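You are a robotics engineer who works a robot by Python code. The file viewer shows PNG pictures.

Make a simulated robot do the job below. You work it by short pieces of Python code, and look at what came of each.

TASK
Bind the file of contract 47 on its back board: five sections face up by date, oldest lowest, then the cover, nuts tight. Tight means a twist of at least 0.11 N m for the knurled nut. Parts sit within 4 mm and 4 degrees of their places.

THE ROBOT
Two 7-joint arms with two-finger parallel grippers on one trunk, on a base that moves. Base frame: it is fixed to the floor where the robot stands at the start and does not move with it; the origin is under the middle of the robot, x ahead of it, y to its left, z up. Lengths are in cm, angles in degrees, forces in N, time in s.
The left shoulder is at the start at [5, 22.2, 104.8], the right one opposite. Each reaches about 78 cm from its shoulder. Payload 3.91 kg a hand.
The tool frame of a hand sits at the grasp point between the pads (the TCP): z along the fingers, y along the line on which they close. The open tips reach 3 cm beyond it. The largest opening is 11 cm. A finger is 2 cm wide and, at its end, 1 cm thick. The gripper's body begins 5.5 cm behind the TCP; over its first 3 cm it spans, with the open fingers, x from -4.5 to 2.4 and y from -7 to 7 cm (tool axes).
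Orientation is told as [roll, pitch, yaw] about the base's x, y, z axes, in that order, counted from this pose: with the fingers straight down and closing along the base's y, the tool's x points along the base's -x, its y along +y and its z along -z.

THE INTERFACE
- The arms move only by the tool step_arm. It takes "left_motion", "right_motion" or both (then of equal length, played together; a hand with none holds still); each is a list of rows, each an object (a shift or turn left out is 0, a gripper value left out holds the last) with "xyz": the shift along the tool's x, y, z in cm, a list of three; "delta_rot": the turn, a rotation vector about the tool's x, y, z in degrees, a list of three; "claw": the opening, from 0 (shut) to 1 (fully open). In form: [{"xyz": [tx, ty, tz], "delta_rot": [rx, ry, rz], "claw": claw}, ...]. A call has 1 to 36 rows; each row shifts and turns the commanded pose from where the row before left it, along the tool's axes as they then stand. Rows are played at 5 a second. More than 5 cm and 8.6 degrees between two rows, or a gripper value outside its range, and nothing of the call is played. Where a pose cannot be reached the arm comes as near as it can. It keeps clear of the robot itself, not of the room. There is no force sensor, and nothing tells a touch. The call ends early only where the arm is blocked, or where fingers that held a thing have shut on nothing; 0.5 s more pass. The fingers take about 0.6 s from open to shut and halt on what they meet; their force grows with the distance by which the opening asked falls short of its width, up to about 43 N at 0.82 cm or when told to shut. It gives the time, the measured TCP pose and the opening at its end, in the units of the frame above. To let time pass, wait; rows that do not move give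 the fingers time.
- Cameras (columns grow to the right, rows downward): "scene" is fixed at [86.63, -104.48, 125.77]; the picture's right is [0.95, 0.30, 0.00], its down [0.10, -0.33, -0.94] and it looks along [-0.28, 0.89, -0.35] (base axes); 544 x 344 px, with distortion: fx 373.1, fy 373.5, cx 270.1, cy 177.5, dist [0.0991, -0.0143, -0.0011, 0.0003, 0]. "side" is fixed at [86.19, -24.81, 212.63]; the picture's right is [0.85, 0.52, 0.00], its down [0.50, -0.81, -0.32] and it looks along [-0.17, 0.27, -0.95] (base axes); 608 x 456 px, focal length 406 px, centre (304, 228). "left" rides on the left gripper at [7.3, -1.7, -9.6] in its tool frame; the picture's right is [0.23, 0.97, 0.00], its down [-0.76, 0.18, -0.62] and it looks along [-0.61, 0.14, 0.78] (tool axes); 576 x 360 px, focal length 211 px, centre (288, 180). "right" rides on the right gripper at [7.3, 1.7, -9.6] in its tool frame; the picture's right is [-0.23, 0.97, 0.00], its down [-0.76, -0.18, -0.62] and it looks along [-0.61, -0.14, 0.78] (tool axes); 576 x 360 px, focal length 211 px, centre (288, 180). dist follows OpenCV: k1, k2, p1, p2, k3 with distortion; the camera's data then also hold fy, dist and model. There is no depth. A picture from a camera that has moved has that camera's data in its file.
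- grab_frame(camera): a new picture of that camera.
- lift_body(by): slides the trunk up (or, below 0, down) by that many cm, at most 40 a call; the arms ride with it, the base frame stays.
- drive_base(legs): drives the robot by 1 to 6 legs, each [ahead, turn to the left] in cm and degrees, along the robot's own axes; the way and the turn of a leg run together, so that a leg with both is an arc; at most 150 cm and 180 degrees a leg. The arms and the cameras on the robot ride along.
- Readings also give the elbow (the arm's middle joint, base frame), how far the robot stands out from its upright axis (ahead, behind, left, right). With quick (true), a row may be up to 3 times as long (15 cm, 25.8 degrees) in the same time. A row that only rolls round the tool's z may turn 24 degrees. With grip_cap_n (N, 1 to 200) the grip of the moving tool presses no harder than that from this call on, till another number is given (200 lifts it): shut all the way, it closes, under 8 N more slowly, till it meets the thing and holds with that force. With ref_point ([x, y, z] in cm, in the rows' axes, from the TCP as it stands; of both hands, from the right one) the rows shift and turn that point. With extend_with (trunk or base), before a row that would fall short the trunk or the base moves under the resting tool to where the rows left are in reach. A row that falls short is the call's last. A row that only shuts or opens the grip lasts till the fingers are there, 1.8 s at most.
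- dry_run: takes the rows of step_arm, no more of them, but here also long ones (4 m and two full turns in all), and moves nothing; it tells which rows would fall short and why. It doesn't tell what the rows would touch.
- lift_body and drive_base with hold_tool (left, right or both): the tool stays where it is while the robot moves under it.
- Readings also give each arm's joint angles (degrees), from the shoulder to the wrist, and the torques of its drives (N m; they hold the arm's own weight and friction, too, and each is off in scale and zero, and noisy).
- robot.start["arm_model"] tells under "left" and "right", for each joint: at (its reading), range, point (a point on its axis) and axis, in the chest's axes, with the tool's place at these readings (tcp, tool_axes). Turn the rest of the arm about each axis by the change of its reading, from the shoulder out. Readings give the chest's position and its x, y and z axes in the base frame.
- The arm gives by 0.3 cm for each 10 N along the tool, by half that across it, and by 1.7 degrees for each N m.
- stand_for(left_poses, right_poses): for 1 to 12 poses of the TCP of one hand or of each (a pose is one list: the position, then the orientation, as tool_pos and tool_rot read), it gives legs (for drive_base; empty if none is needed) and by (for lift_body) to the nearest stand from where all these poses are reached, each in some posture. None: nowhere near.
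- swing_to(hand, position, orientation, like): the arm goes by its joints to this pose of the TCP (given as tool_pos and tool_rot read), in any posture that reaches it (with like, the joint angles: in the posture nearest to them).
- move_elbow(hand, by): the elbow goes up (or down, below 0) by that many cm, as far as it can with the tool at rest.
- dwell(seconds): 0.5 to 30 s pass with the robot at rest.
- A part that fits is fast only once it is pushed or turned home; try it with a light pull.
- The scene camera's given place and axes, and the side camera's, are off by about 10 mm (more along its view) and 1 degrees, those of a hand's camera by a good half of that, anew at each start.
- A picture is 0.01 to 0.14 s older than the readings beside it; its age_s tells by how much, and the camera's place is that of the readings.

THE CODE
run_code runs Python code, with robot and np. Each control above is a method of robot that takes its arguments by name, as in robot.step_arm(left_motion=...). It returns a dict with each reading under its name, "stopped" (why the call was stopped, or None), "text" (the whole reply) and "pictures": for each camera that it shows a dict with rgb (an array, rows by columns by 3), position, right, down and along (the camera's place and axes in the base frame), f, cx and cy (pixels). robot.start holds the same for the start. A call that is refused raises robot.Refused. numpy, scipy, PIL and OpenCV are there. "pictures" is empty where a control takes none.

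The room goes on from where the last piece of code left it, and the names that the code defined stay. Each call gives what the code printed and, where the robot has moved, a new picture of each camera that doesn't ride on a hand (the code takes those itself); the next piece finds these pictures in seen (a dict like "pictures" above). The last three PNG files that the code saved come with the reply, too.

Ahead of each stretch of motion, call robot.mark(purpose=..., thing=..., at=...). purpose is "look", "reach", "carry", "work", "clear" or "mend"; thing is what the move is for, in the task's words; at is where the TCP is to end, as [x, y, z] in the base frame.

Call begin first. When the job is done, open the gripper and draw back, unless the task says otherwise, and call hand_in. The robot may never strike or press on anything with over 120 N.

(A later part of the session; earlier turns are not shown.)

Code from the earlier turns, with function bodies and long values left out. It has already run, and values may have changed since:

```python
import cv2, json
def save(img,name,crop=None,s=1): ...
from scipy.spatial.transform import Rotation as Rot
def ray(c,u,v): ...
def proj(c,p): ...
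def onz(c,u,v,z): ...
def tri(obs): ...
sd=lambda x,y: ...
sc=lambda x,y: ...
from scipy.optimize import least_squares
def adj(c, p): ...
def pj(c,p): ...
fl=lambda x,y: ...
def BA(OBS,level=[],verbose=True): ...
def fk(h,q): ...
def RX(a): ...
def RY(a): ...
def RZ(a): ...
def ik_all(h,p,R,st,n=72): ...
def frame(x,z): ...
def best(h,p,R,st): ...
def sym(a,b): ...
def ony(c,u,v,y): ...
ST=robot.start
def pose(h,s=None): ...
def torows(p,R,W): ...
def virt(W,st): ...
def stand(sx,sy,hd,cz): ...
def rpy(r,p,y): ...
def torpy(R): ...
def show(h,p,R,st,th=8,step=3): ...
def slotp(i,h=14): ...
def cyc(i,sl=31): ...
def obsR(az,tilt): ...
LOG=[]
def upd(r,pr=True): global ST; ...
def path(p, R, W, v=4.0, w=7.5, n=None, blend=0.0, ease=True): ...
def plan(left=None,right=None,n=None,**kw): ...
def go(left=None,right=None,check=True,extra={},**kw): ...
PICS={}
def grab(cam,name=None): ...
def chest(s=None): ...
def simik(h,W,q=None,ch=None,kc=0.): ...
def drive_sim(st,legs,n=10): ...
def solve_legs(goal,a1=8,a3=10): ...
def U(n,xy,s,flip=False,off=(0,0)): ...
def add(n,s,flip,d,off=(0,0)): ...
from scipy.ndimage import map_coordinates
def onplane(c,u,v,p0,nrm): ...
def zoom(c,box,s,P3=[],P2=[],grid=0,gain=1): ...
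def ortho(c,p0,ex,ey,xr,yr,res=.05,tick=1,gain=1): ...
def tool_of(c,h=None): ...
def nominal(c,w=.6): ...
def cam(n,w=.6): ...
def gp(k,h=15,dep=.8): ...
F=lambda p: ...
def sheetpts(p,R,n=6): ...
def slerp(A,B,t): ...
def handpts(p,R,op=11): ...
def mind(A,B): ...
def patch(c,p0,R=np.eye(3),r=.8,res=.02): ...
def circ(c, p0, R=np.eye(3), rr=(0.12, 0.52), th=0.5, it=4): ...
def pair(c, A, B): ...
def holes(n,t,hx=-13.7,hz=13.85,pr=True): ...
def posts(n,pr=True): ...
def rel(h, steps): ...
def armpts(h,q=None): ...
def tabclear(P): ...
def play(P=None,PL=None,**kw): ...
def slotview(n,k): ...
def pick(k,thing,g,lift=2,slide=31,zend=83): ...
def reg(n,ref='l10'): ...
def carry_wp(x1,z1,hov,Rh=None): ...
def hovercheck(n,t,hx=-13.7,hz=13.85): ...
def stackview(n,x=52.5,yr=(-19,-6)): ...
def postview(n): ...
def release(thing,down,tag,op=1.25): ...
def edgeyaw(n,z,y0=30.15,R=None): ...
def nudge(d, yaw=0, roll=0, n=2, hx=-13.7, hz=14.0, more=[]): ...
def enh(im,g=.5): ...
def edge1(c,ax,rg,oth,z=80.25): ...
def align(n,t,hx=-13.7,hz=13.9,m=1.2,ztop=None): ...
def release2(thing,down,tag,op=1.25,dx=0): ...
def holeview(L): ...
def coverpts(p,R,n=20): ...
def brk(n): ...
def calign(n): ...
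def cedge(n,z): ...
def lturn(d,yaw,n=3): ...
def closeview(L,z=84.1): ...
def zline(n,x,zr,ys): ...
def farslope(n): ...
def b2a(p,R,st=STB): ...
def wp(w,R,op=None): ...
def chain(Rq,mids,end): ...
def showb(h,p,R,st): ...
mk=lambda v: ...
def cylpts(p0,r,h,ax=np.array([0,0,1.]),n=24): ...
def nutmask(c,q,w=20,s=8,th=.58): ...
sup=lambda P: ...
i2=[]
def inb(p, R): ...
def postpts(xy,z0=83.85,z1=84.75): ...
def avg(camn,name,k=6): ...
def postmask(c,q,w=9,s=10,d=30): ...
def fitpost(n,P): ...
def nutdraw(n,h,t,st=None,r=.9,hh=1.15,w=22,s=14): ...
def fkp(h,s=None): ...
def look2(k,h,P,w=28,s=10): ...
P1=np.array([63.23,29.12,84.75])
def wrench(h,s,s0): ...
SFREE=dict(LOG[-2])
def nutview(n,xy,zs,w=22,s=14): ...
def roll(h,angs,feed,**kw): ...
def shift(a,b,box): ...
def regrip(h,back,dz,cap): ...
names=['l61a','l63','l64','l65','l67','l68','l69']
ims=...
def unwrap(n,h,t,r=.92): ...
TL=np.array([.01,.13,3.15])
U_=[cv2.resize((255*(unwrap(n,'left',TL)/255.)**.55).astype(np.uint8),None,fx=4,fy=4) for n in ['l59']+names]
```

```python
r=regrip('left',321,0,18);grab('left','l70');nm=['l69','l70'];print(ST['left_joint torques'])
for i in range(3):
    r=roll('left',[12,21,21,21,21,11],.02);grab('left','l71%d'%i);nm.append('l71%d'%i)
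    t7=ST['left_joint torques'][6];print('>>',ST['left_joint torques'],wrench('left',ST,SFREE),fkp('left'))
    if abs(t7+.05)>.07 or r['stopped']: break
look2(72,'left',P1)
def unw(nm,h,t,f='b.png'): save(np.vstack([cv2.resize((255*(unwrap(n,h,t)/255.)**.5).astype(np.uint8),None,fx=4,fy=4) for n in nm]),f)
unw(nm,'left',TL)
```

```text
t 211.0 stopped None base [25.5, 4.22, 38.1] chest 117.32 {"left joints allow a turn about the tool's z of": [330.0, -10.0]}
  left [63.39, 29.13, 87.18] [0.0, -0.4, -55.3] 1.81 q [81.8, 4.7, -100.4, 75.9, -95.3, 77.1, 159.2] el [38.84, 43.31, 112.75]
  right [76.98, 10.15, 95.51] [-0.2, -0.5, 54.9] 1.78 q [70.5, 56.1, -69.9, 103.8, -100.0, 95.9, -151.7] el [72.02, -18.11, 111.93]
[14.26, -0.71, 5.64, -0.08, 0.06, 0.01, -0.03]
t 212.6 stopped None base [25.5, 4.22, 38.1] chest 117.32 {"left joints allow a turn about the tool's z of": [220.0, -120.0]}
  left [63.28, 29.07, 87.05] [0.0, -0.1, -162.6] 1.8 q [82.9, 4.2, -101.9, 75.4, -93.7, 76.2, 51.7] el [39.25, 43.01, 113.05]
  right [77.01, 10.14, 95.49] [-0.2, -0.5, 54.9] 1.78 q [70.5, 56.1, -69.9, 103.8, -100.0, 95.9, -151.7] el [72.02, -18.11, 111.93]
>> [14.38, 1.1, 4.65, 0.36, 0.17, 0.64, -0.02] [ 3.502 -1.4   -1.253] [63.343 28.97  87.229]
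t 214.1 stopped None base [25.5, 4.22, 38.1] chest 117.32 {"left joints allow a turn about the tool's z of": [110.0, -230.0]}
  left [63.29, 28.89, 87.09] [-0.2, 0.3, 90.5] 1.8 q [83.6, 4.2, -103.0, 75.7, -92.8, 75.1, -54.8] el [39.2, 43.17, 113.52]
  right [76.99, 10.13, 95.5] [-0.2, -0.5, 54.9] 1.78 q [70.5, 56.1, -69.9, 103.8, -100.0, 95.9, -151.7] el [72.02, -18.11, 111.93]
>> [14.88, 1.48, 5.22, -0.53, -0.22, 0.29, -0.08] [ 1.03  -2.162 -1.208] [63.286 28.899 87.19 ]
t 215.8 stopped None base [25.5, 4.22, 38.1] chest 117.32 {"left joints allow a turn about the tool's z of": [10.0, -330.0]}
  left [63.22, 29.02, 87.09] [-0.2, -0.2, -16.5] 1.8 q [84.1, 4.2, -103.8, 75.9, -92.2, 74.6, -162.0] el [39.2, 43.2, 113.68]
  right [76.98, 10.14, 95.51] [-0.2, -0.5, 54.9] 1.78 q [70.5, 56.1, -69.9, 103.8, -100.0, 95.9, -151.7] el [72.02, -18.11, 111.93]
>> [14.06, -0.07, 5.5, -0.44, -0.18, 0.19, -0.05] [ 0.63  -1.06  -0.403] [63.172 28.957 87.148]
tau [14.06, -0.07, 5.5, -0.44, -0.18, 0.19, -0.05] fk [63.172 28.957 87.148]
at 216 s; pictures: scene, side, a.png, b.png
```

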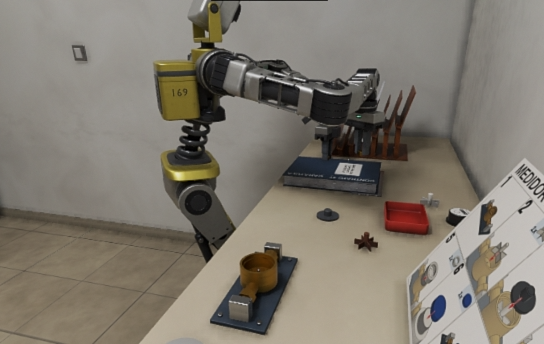

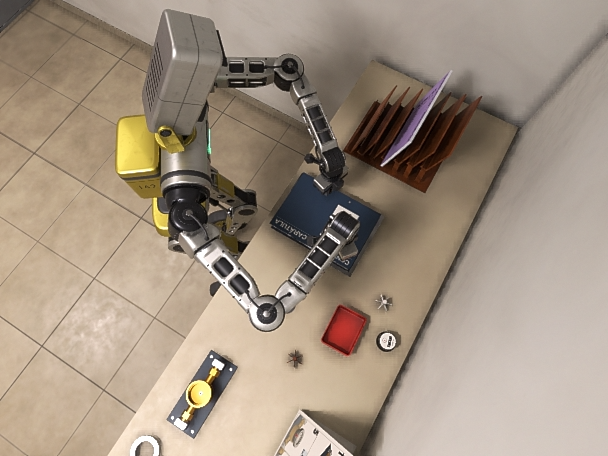

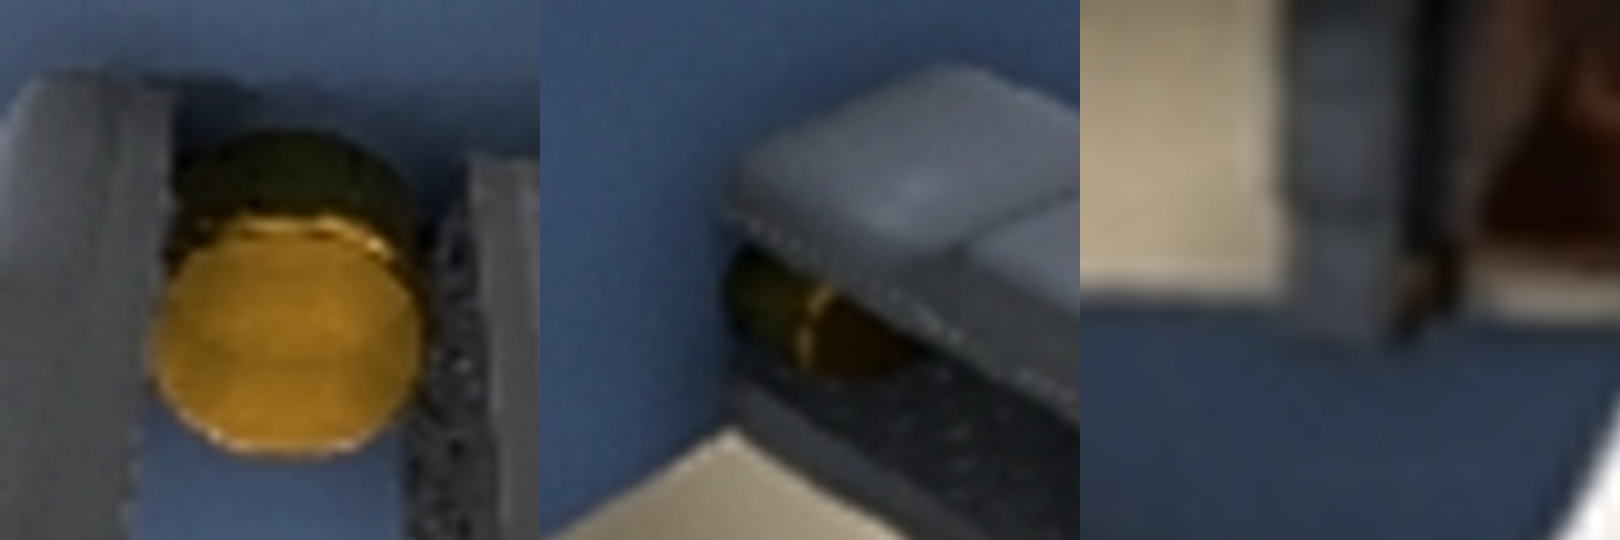

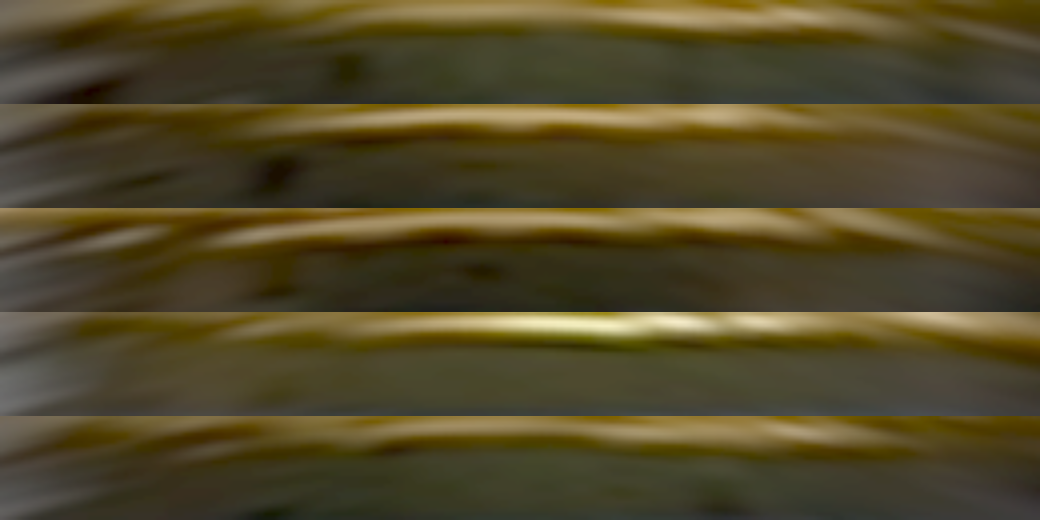

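```python
cl=avg('left','l72a',8);cr=avg('right','r72a',8)
def gray(n,s=.8): return cv2.GaussianBlur(cv2.cvtColor(PICS[n]['rgb'],cv2.COLOR_RGB2GRAY).astype(np.float32),(0,0),s)
# camera motion between two left pictures of nearly the same view, from tracked points on known planes
def campose(a,b,regs):
    ca=cam(a,1);A=gray(a);B=gray(b);X=[];V=[];grp=[]
    for k,(box,z) in enumerate(regs):
        gy,gx=np.gradient(A);g=np.hypot(gx,gy)
        for v in range(box[1],box[3]):
            for u in range(box[0],box[2]):
                if g[v,u]>3: X.append(onz(ca,u,v,z));V.append(A[v,u]);grp.append(k)
    X=np.array(X);V=np.array(V);grp=np.array(grp);cb=cam(b,1);pb=pose('left',PICS[b]['st'])[0]
    def res(v):
        Rv=Rot.from_rotvec(v[3:],degrees=True).as_matrix();uv=pj(cb,(X-pb-v[:3])@Rv+pb);W=map_coordinates(B,[uv[:,1],uv[:,0]],order=1,mode='nearest');o=np.zeros(len(W))
        for k in set(grp):
            m=grp==k;o[m]=(W[m]-W[m].mean())/W[m].std()-(V[m]-V[m].mean())/V[m].std()
        return o
    s=least_squares(res,np.full(6,.01),diff_step=None,jac=lambda v:np.array([(res(v+e*.005)-res(v-e*.005))/.01 for e in np.eye(6)]).T,loss='soft_l1',f_scale=.3)
    return (pb+s.x[:3]).round(3),s.x[3:].round(2),round(np.std(s.fun),3)
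regs=[((10,135,85,205),83.82),((303,100,314,135),83.82),((130,203,220,213),83.82),((480,65,535,125),80.6),((440,150,490,225),80.6),((318,10,326,88),81.5)]
for b in ('l65','l67','l69','l72','l72a'): print(b,campose('l66',b,regs))
ims=[zoom(PICS[n],(262,138,302,180),10,gain=1.8,grid=5) for n in ('l66','l69','l72a')]
i2=[zoom(PICS[n],(484,105,524,147),10,gain=2.5,grid=5) for n in ('r66','r69','r72a')]
save(np.vstack([np.hstack(ims),np.hstack(i2)]),'a.png')
for b in ('r69','r72a'): print(shift('r66',b,(350,70,450,180)),shift('r66',b,(485,95,540,150)))
unw(['l70','l710','l72a'],'left',TL)
```

```text
Traceback (most recent call last):
  File "code115", line 20, in <module>
    for b in ('l65','l67','l69','l72','l72a'): print(b,campose('l66',b,regs))
                                                       ~~~~~~~^^^^^^^^^^^^^^
  File "code115", line 17, in campose
    s=least_squares(res,np.full(6,.01),diff_step=None,jac=lambda v:np.array([(res(v+e*.005)-res(v-e*.005))/.01 for e in np.eye(6)]).T,loss='soft_l1',f_scale=.3)
ValueError: Residuals are not finite in the initial point.
at 216 s; pictures: none, as the robot has not moved
```

```python
def campose(a,b,regs,h='left'):
    ca=cam(a,1);A=gray(a);B=gray(b);X=[];V=[];grp=[]
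    gy,gx=np.gradient(A);g=np.hypot(gx,gy)
    for k,(box,z) in enumerate(regs):
        th=np.percentile(g[box[1]:box[3],box[0]:box[2]],55)
        for v in range(box[1],box[3]):
            for u in range(box[0],box[2]):
                if g[v,u]>th: X.append(onz(ca,u,v,z));V.append(A[v,u]);grp.append(k)
    X=np.array(X);V=np.array(V);grp=np.array(grp);cb=cam(b,1);pb=pose(h,PICS[b]['st'])[0]
    def res(v):
        Rv=Rot.from_rotvec(v[3:],degrees=True).as_matrix();uv=pj(cb,(X-pb-v[:3])@Rv+pb);W=map_coordinates(B,[uv[:,1],uv[:,0]],order=1,mode='nearest');o=np.zeros(len(W))
        for k in set(grp):
            m=grp==k;o[m]=(W[m]-W[m].mean())/(W[m].std()+1e-3)-(V[m]-V[m].mean())/(V[m].std()+1e-3)
        return o
    s=least_squares(res,np.full(6,.01),jac=lambda v:np.array([(res(v+e*.005)-res(v-e*.005))/.01 for e in np.eye(6)]).T,loss='soft_l1',f_scale=.3)
    return (pb+s.x[:3]).round(3),s.x[3:].round(2),round(np.std(s.fun),3)
for b in ('l65','l67','l69','l72','l72a'): print(b,campose('l66',b,regs))
ims=[zoom(PICS[n],(262,138,302,180),10,gain=1.8,grid=5) for n in ('l66','l69','l72a')]
i2=[zoom(PICS[n],(484,105,524,147),10,gain=2.5,grid=5) for n in ('r66','r69','r72a')]
save(np.vstack([np.hstack(ims),np.hstack(i2)]),'a.png')
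for b in ('r69','r72a'): print(shift('r66',b,(350,70,450,180)),shift('r66',b,(485,95,540,150)))
unw(['l70','l710','l72a'],'left',TL)
```

```text
l65 (array([63.081, 28.964, 87.297]), array([-0.02, -0.04,  0.07]), np.float64(0.151))
l67 (array([63.103, 28.955, 87.302]), array([-0.01, -0.02, -0.03]), np.float64(0.079))
l69 (array([63.152, 28.928, 87.198]), array([ 0.13, -0.08,  0.32]), np.float64(0.191))
l72 (array([63.154, 28.931, 87.097]), array([ 0.11, -0.13, -0.09]), np.float64(0.209))
l72a (array([63.16 , 28.931, 87.097]), array([ 0.11, -0.13, -0.1 ]), np.float64(0.208))
(array([ 0.31, -0.12], dtype=float32), 0.998) (array([-0.7 ,  0.04], dtype=float32), 0.989)
(array([ 0.53, -0.22], dtype=float32), 0.998) (array([-0.74, -0.17], dtype=float32), 0.981)
at 216 s; pictures: a.png, b.png
```

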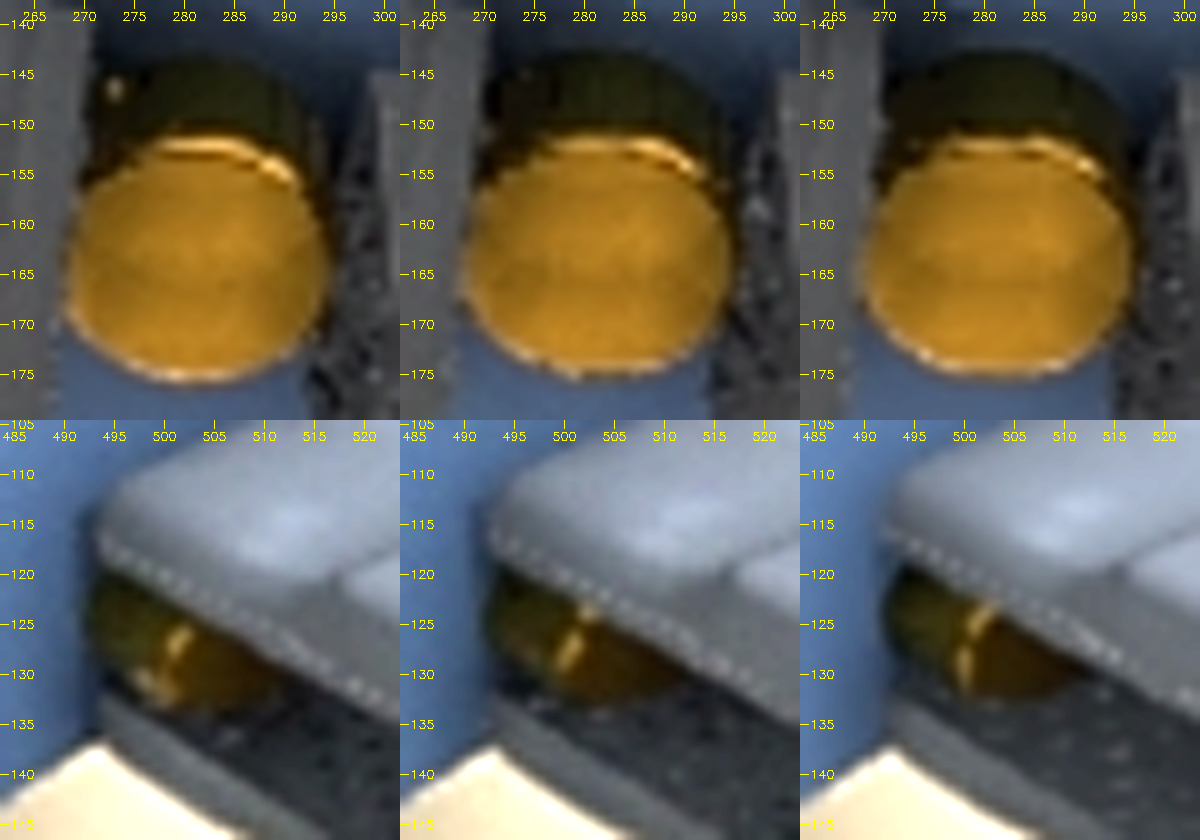

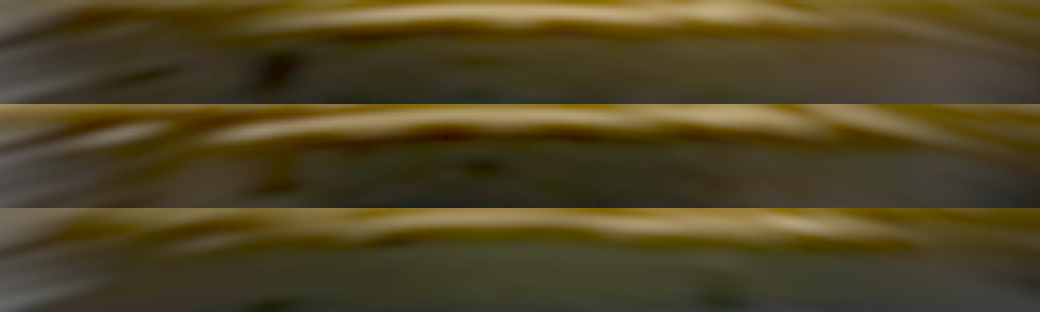

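```python
r=regrip('left',321,0,18);avg('left','l73',3);nm=['l73'];print(ST['left_joint torques'])
for i in range(3):
    r=roll('left',[12,21,21,21,21,11],.02);avg('left','l74%d'%i,3);nm.append('l74%d'%i)
    t7=ST['left_joint torques'][6];print('>>',ST['left_joint torques'],wrench('left',ST,SFREE),fkp('left'))
    if abs(t7+.05)>.07 or r['stopped']: break
look2(75,'left',P1)
unw(nm,'left',TL)
if i==2: print(campose('l66','l75',regs))
```

```text
t 220.5 stopped None base [25.5, 4.22, 38.1] chest 117.3 {"left joints allow a turn about the tool's z of": [330.0, -10.0]}
  left [63.2, 29.08, 87.23] [0.1, -0.2, -55.3] 1.81 q [82.0, 4.7, -100.6, 75.9, -95.1, 76.9, 159.2] el [38.85, 43.52, 112.65]
  right [76.98, 10.15, 95.51] [-0.2, -0.5, 54.9] 1.78 q [70.5, 56.1, -69.9, 103.8, -99.9, 95.9, -151.7] el [72.02, -18.11, 111.93]
[14.56, -0.4, 5.61, 0.64, -0.01, -0.06, -0.06]
t 222.1 stopped None base [25.5, 4.22, 38.1] chest 117.3 {"left joints allow a turn about the tool's z of": [220.0, -120.0]}
  left [63.33, 29.07, 87.04] [0.1, -0.1, -162.6] 1.81 q [83.0, 4.2, -102.1, 75.4, -93.6, 76.1, 51.8] el [39.1, 43.22, 113.27]
  right [77.0, 10.15, 95.49] [-0.2, -0.5, 54.9] 1.78 q [70.5, 56.1, -69.9, 103.8, -99.9, 95.9, -151.7] el [72.02, -18.11, 111.93]
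>> [14.22, 0.05, 5.06, 0.88, 0.28, 0.32, -0.05] [ 2.668  0.135 -1.117] [63.318 29.021 87.18 ]
t 223.6 stopped None base [25.5, 4.22, 38.1] chest 117.3 {"left joints allow a turn about the tool's z of": [110.0, -230.0]}
  left [63.25, 29.01, 87.09] [-0.2, 0.3, 90.5] 1.83 q [83.7, 4.2, -103.1, 75.7, -92.7, 75.1, -54.9] el [39.41, 43.17, 113.52]
  right [76.99, 10.13, 95.5] [-0.2, -0.5, 54.9] 1.78 q [70.5, 56.1, -69.9, 103.8, -99.9, 95.9, -151.7] el [72.02, -18.11, 111.93]
>> [14.33, 1.46, 5.35, -0.38, -0.14, 0.36, -0.1] [ 1.494 -1.896 -1.066] [63.272 28.934 87.19 ]
t 225.3 stopped None base [25.5, 4.22, 38.1] chest 117.3 {"left joints allow a turn about the tool's z of": [10.0, -330.0]}
  left [63.26, 29.08, 86.91] [-0.1, 0.2, -16.6] 1.83 q [84.1, 3.9, -103.8, 75.4, -91.9, 74.9, -162.1] el [39.29, 43.19, 113.82]
  right [76.97, 10.15, 95.51] [-0.2, -0.5, 54.9] 1.78 q [70.5, 56.1, -69.9, 103.8, -99.9, 95.9, -151.7] el [72.02, -18.11, 111.93]
>> [15.82, -0.05, 6.44, -1.17, -0.44, -0.18, -0.08] [-1.564 -1.443 -2.743] [63.202 28.944 87.138]
tau [15.82, -0.05, 6.44, -1.17, -0.44, -0.18, -0.08] fk [63.202 28.944 87.138]
(array([63.166, 28.932, 87.1  ]), array([-0.04, -0.1 ,  0.18]), np.float64(0.222))
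at 225 s; pictures: scene, side, a.png, b.png
```

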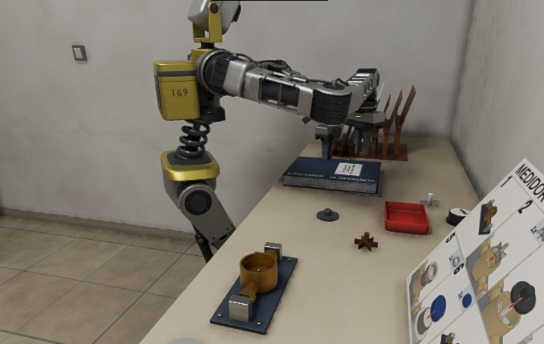

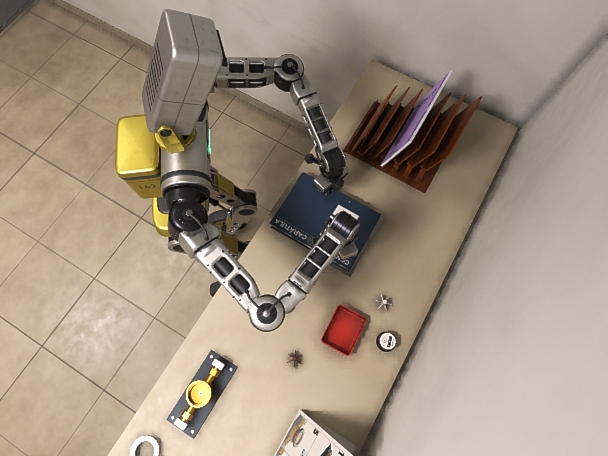

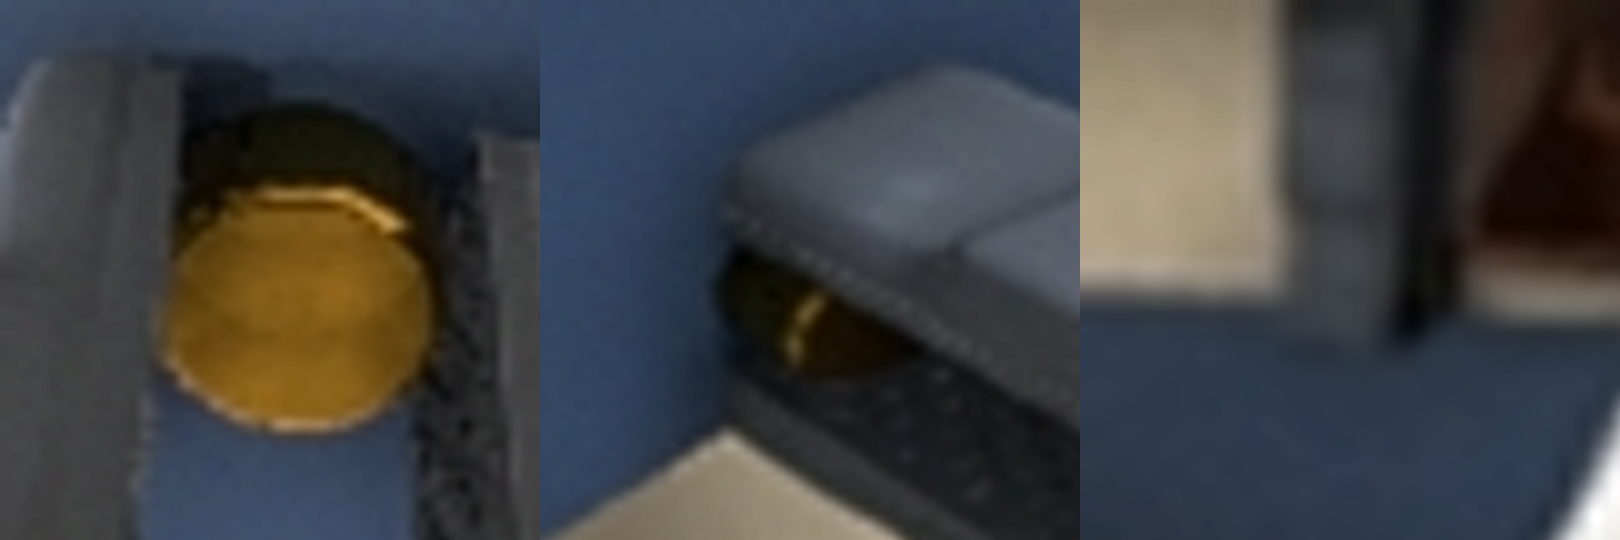

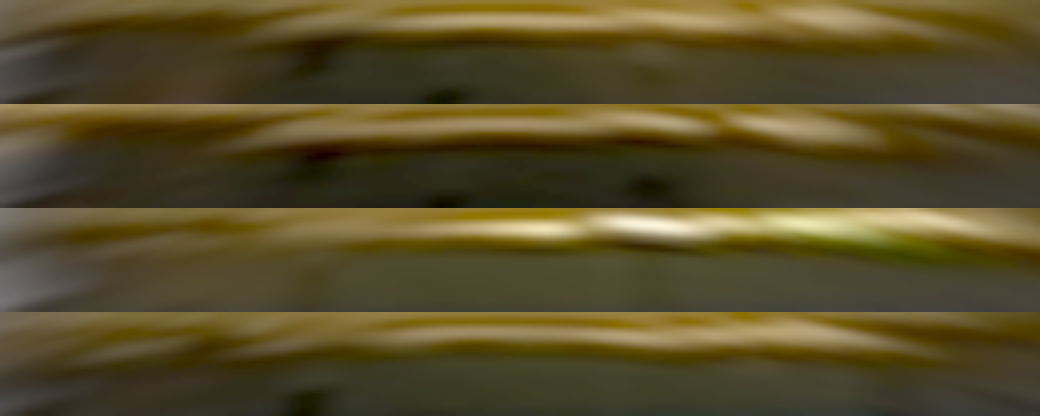

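```python
r=regrip('left',321,.08,18);avg('left','l76',3);nm=['l76'];print(ST['left_joint torques'])
for i in range(3):
    r=roll('left',[12,21,21,21,21,11],.02);avg('left','l77%d'%i,3);nm.append('l77%d'%i)
    t7=ST['left_joint torques'][6];print('>>',ST['left_joint torques'],wrench('left',ST,SFREE),fkp('left'))
    if abs(t7+.055)>.06 or r['stopped']: break
look2(78,'left',P1)
unw(nm,'left',TL+[0,0,.08])
if i==2: print(campose('l66','l78',regs))
```

```text
t 230.1 stopped None base [25.5, 4.22, 38.1] chest 117.37 {"left joints allow a turn about the tool's z of": [330.0, -10.0]}
  left [63.27, 29.11, 86.88] [-0.1, 0.0, -55.2] 1.83 q [81.6, 4.6, -100.4, 75.7, -95.5, 77.1, 159.2] el [38.95, 43.19, 112.77]
  right [76.98, 10.15, 95.51] [-0.2, -0.5, 54.9] 1.78 q [70.4, 56.1, -69.9, 103.8, -100.0, 95.8, -151.7] el [71.75, -18.16, 111.73]
[14.38, -0.14, 5.75, 0.52, 0.03, -0.08, -0.03]
t 231.7 stopped None base [25.5, 4.22, 38.1] chest 117.37 {"left joints allow a turn about the tool's z of": [220.0, -120.0]}
  left [63.37, 29.07, 87.05] [0.2, 0.0, -162.5] 1.82 q [82.8, 4.2, -102.1, 75.5, -94.0, 75.9, 52.1] el [39.08, 43.08, 113.16]
  right [77.0, 10.16, 95.49] [-0.2, -0.5, 54.9] 1.78 q [70.4, 56.1, -69.9, 103.8, -100.0, 95.8, -151.7] el [71.75, -18.16, 111.73]
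>> [13.96, 0.13, 5.02, 0.93, 0.35, 0.25, -0.08] [ 2.593  0.441 -0.631] [63.335 28.973 87.118]
t 233.2 stopped None base [25.5, 4.22, 38.1] chest 117.37 {"left joints allow a turn about the tool's z of": [110.0, -230.0]}
  left [63.33, 29.05, 87.05] [0.0, -0.2, 90.8] 1.82 q [83.6, 4.0, -103.3, 75.5, -93.0, 75.2, -54.5] el [39.11, 43.08, 113.41]
  right [76.98, 10.15, 95.51] [-0.2, -0.5, 54.9] 1.78 q [70.4, 56.1, -69.9, 103.8, -100.0, 95.8, -151.7] el [71.75, -18.16, 111.73]
>> [14.4, -0.91, 5.59, -0.05, 0.12, -0.02, -0.1] [ 0.639  0.397 -0.85 ] [63.264 28.996 87.099]
t 234.8 stopped None base [25.5, 4.22, 38.1] chest 117.37 {"left joints allow a turn about the tool's z of": [10.0, -330.0]}
  left [63.31, 29.03, 87.1] [0.1, 0.2, -16.6] 1.79 q [84.1, 3.8, -104.0, 75.3, -92.1, 74.8, -162.0] el [39.56, 42.96, 113.45]
  right [76.98, 10.15, 95.51] [-0.2, -0.5, 54.9] 1.78 q [70.4, 56.1, -69.9, 103.8, -100.0, 95.8, -151.7] el [71.75, -18.16, 111.73]
>> [14.66, -0.49, 5.61, -0.12, 0.03, 0.0, -0.16] [ 0.515 -0.065 -1.161] [63.248 29.    87.108]
tau [14.66, -0.49, 5.61, -0.12, 0.03, 0.0, -0.16] fk [63.248 29.    87.108]
(array([63.194, 28.926, 87.052]), array([-0.06, -0.11,  0.21]), np.float64(0.223))
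at 235 s; pictures: scene, side, a.png, b.png
```

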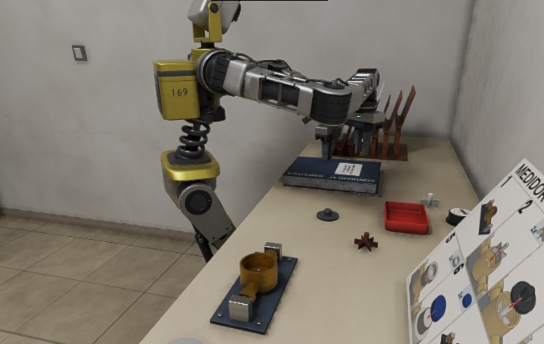

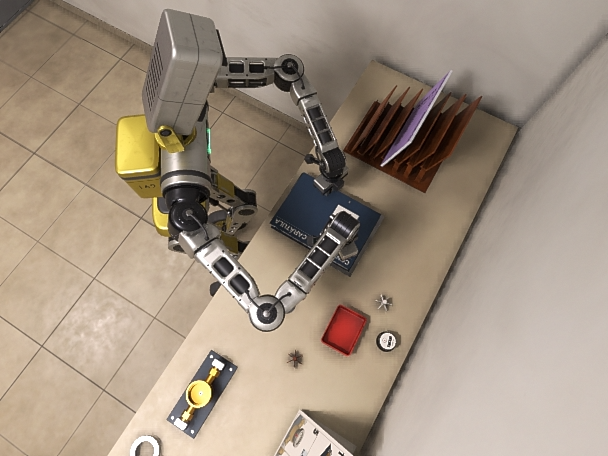

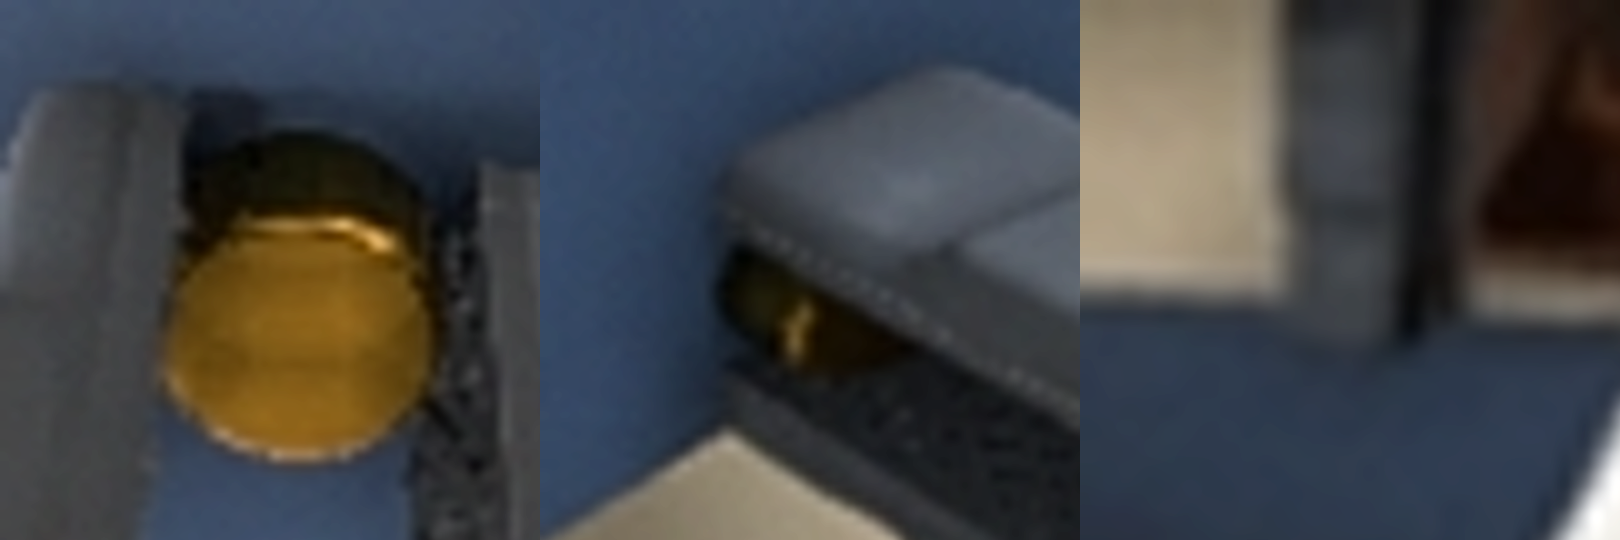

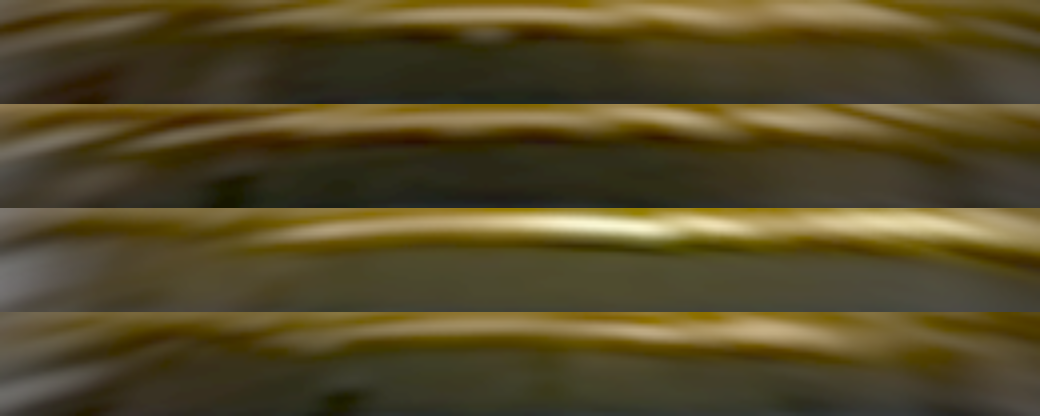

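```python
r=regrip('left',120,0,32);avg('left','l79',3);nm=['l79'];print(ST['left_joint torques'])
for i in range(3):
    r=roll('left',[8,12,12,8],.0);avg('left','l80%d'%i,3);nm.append('l80%d'%i)
    t7=ST['left_joint torques'][6];print('>>',ST['left_joint torques'],wrench('left',ST,SFREE),fkp('left'))
    if abs(t7+.045)>.18 or r['stopped']: break
look2(81,'left',P1)
unw(nm,'left',TL+[0,0,.08])
save(np.vstack([PICS['l81']['rgb'],PICS['r81']['rgb']]),'c.png',None,2)
```

```text
t 237.7 stopped None base [25.5, 4.22, 38.1] chest 117.15 {"left joints allow a turn about the tool's z of": [130.0, -210.0]}
  left [63.32, 29.08, 87.07] [0.1, 0.2, 103.9] 1.78 q [84.0, 4.1, -103.7, 75.5, -92.1, 74.8, -41.7] el [39.43, 42.97, 113.64]
  right [76.98, 10.15, 95.51] [-0.2, -0.5, 54.9] 1.78 q [70.6, 56.1, -69.9, 103.8, -99.9, 96.0, -151.7] el [71.45, -18.28, 111.56]
[14.11, -0.39, 5.44, -0.32, 0.05, -0.02, -0.08]
t 238.9 stopped None base [25.5, 4.22, 38.1] chest 117.15 {"left joints allow a turn about the tool's z of": [90.0, -250.0]}
  left [63.26, 29.08, 87.1] [0.0, 0.2, 63.8] 1.76 q [84.2, 4.0, -103.9, 75.4, -92.0, 74.7, -81.8] el [39.12, 43.66, 113.7]
  right [76.98, 10.15, 95.5] [-0.2, -0.5, 54.9] 1.78 q [70.6, 56.1, -69.9, 103.8, -99.9, 96.0, -151.7] el [71.45, -18.28, 111.56]
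>> [14.57, -0.67, 5.66, -0.22, 0.09, 0.06, -0.17] [ 0.815  0.013 -1.348] [63.196 29.142 86.998]
t 240.0 stopped None base [25.5, 4.22, 38.1] chest 117.15 {"left joints allow a turn about the tool's z of": [50.0, -290.0]}
  left [63.34, 29.09, 87.0] [0.0, 0.1, 23.8] 1.81 q [84.3, 3.9, -104.0, 75.5, -91.9, 74.8, -121.6] el [39.22, 43.19, 113.71]
  right [76.98, 10.15, 95.51] [-0.2, -0.5, 54.9] 1.78 q [70.6, 56.1, -69.9, 103.8, -99.9, 96.0, -151.7] el [71.45, -18.28, 111.56]
>> [14.75, -0.29, 5.43, 0.38, 0.05, -0.19, -0.14] [ 0.085  0.395 -0.571] [63.128 29.059 87.024]
t 241.1 stopped None base [25.5, 4.22, 38.1] chest 117.15 {"left joints allow a turn about the tool's z of": [10.0, -330.0]}
  left [63.37, 29.09, 87.04] [0.2, 0.2, -16.5] 1.82 q [84.5, 3.7, -104.2, 75.4, -91.8, 74.7, -161.8] el [39.38, 43.16, 113.98]
  right [76.98, 10.15, 95.51] [-0.2, -0.5, 54.9] 1.78 q [70.6, 56.1, -69.9, 103.8, -99.9, 96.0, -151.7] el [71.45, -18.28, 111.56]
>> [14.0, -1.28, 5.64, -0.24, 0.08, -0.12, -0.11] [ 0.071  0.626 -0.039] [63.2   29.026 87.072]
tau [14.0, -1.28, 5.64, -0.24, 0.08, -0.12, -0.11] fk [63.2   29.026 87.072]
at 241 s; pictures: scene, side, a.png, b.png, c.png
```

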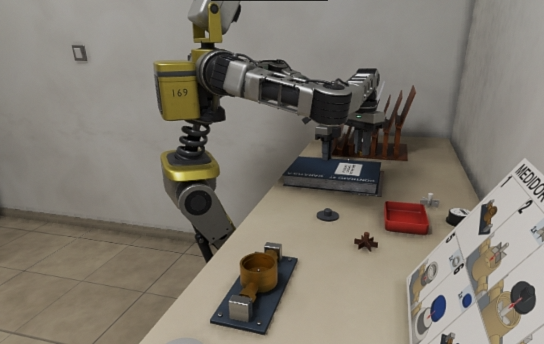

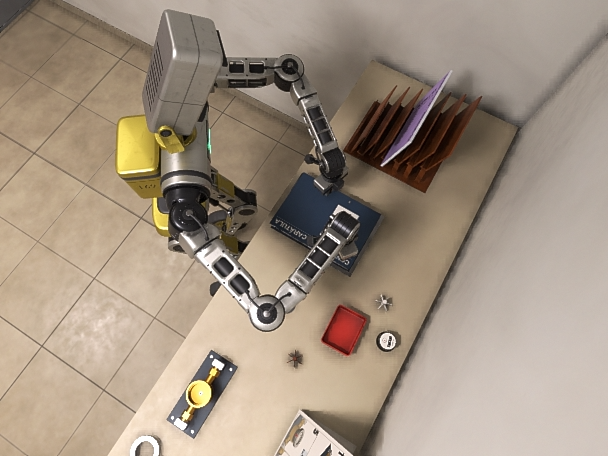

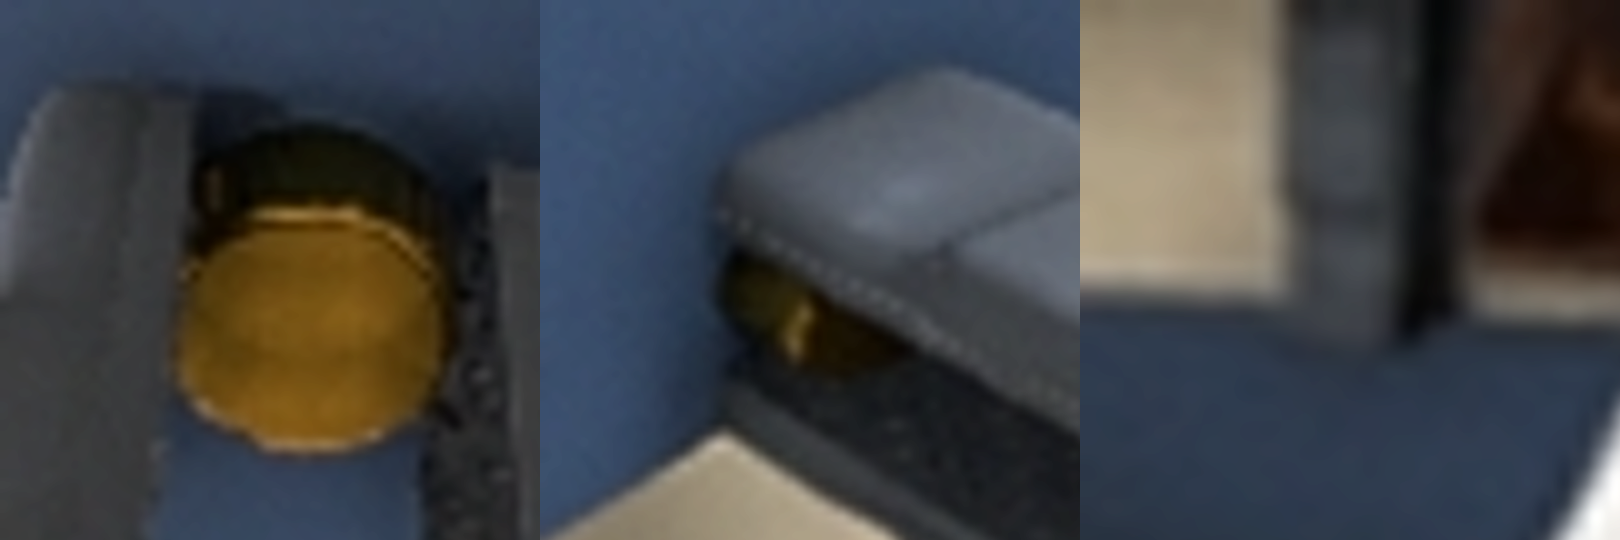

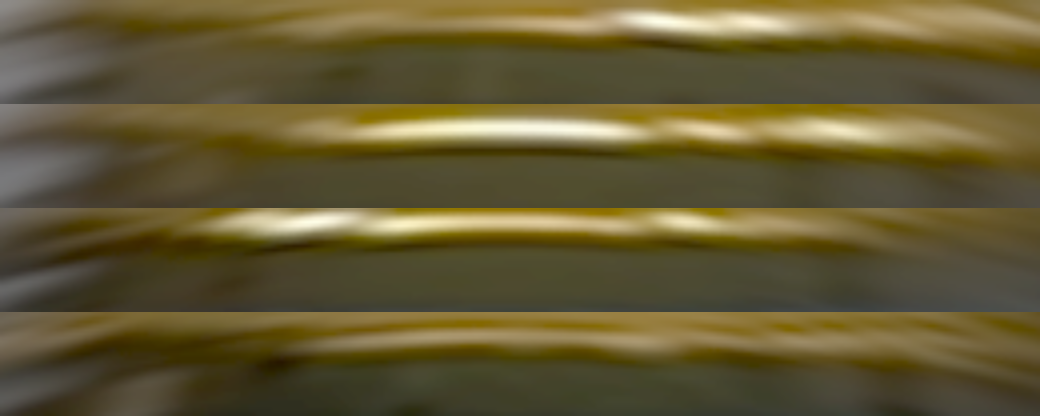

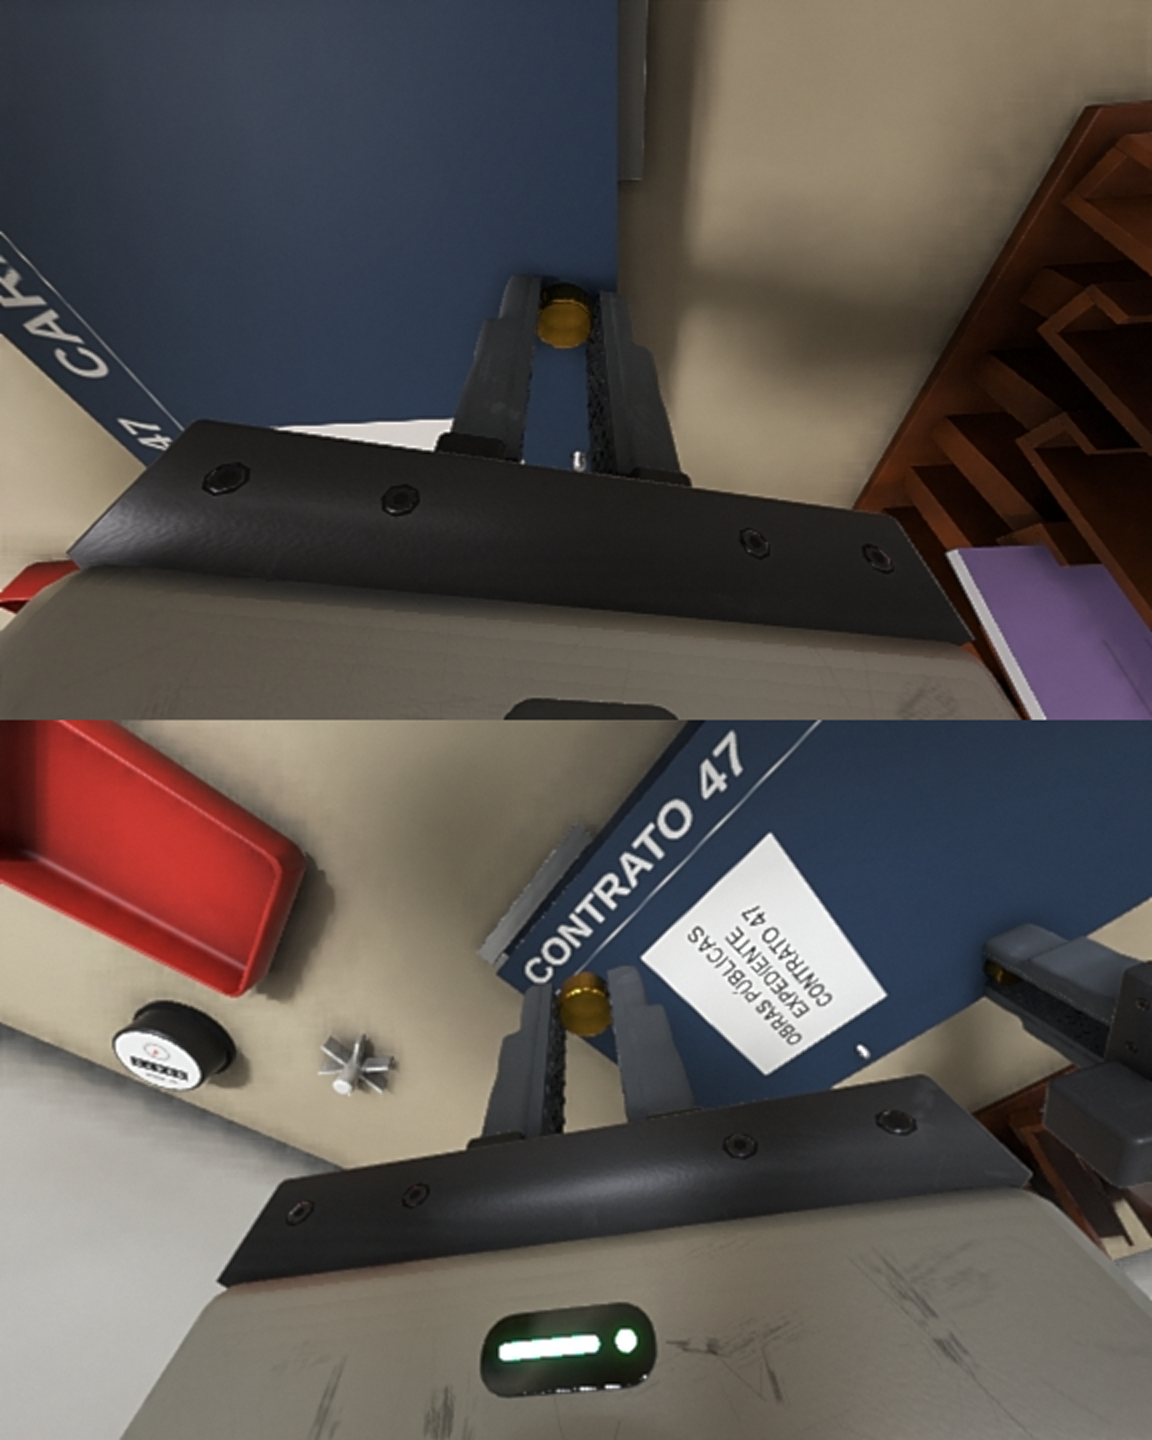

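```python
for i in range(3):
    r=upd(robot.step_arm(left_motion=[{'delta_rot':[0,0,1.0]}]*2),False)
    t7=ST['left_joint torques'][6];print(ST['time'],r['stopped'],ST['left_joint angles'][6],ST['left_tool_rot'],ST['left_opening'],ST['left_joint torques'])
    if abs(t7+.045)>.18 or r['stopped']: break
z7=[s['left_joint torques'][6] for s in LOG if 176<s['time']<221];print('zero',np.mean(z7),np.std(z7))
z7=[s['right_joint torques'][6] for s in LOG if 176<s['time']];print('zero right',np.mean(z7),np.std(z7))
```

```text
241.7 None -163.4 [0.1, 0.2, -18.1] 1.8 [14.53, -0.45, 5.64, -0.16, 0.06, -0.04, -0.18]
242.3 None -165.3 [0.1, 0.1, -20.1] 1.8 [14.32, -0.4, 5.51, 0.43, 0.37, 0.18, -0.14]
243.0 None -167.5 [0.1, 0.1, -22.4] 1.8 [14.48, -0.14, 5.67, 0.02, 0.04, -0.04, -0.21]
zero -0.05500000000000001 0.0194819263561244
zero right -0.036388888888888894 0.012053763307637298
at 243 s; pictures: scene, side
```

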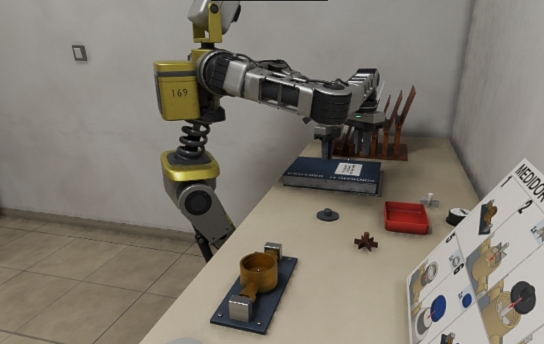

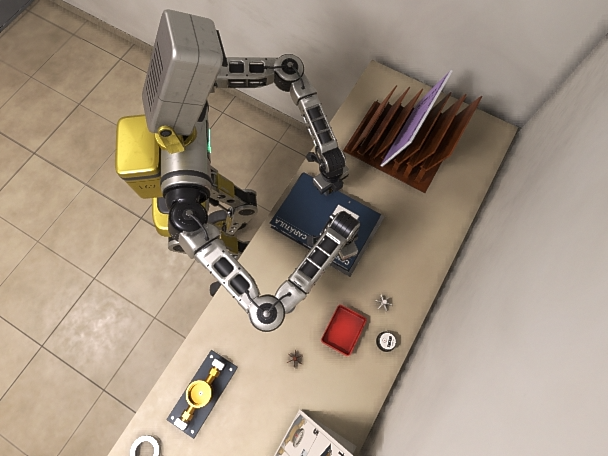

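```python
avg('left','l82',8);avg('right','r82',8)
unw(['l802','l82'],'left',TL+[0,0,.2])
ims=[zoom(PICS[n],(262,136,302,178),14,gain=2.2,grid=5) for n in ('l802','l82')]
i2=[zoom(PICS[n],(484,105,524,147),14,gain=2.5,grid=5) for n in ('r81','r82')]
save(np.vstack([np.hstack(ims),np.hstack(i2)]),'a.png')
print([(s['time'],s['left_joint torques'][6],s['left_opening']) for s in LOG if s['time']>176])
```

```text
[(176.3, -0.05, 4.0), (178.5, -0.08, 4.0), (180.4, -0.06, 1.74), (182.7, -0.07, 1.74), (188.1, -0.08, 1.74), (189.5, -0.03, 1.74), (190.9, -0.05, 1.74), (191.5, -0.04, 1.75), (193.5, -0.06, 1.75), (195.2, -0.08, 1.75), (196.3, -0.07, 1.75), (196.8, -0.04, 1.75), (197.2, -0.02, 1.75), (201.9, -0.05, 1.79), (203.5, -0.08, 1.8), (205.0, -0.07, 1.8), (206.5, -0.04, 1.8), (211.0, -0.03, 1.81), (212.6, -0.02, 1.8), (214.1, -0.08, 1.8), (215.8, -0.05, 1.8), (220.5, -0.06, 1.81), (222.1, -0.05, 1.81), (223.6, -0.1, 1.83), (225.3, -0.08, 1.83), (230.1, -0.03, 1.83), (231.7, -0.08, 1.82), (233.2, -0.1, 1.82), (234.8, -0.16, 1.79), (237.7, -0.08, 1.78), (238.9, -0.17, 1.76), (240.0, -0.14, 1.81), (241.1, -0.11, 1.82), (241.7, -0.18, 1.8), (242.3, -0.14, 1.8), (243.0, -0.21, 1.8)]
at 243 s; pictures: b.png, a.png
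```

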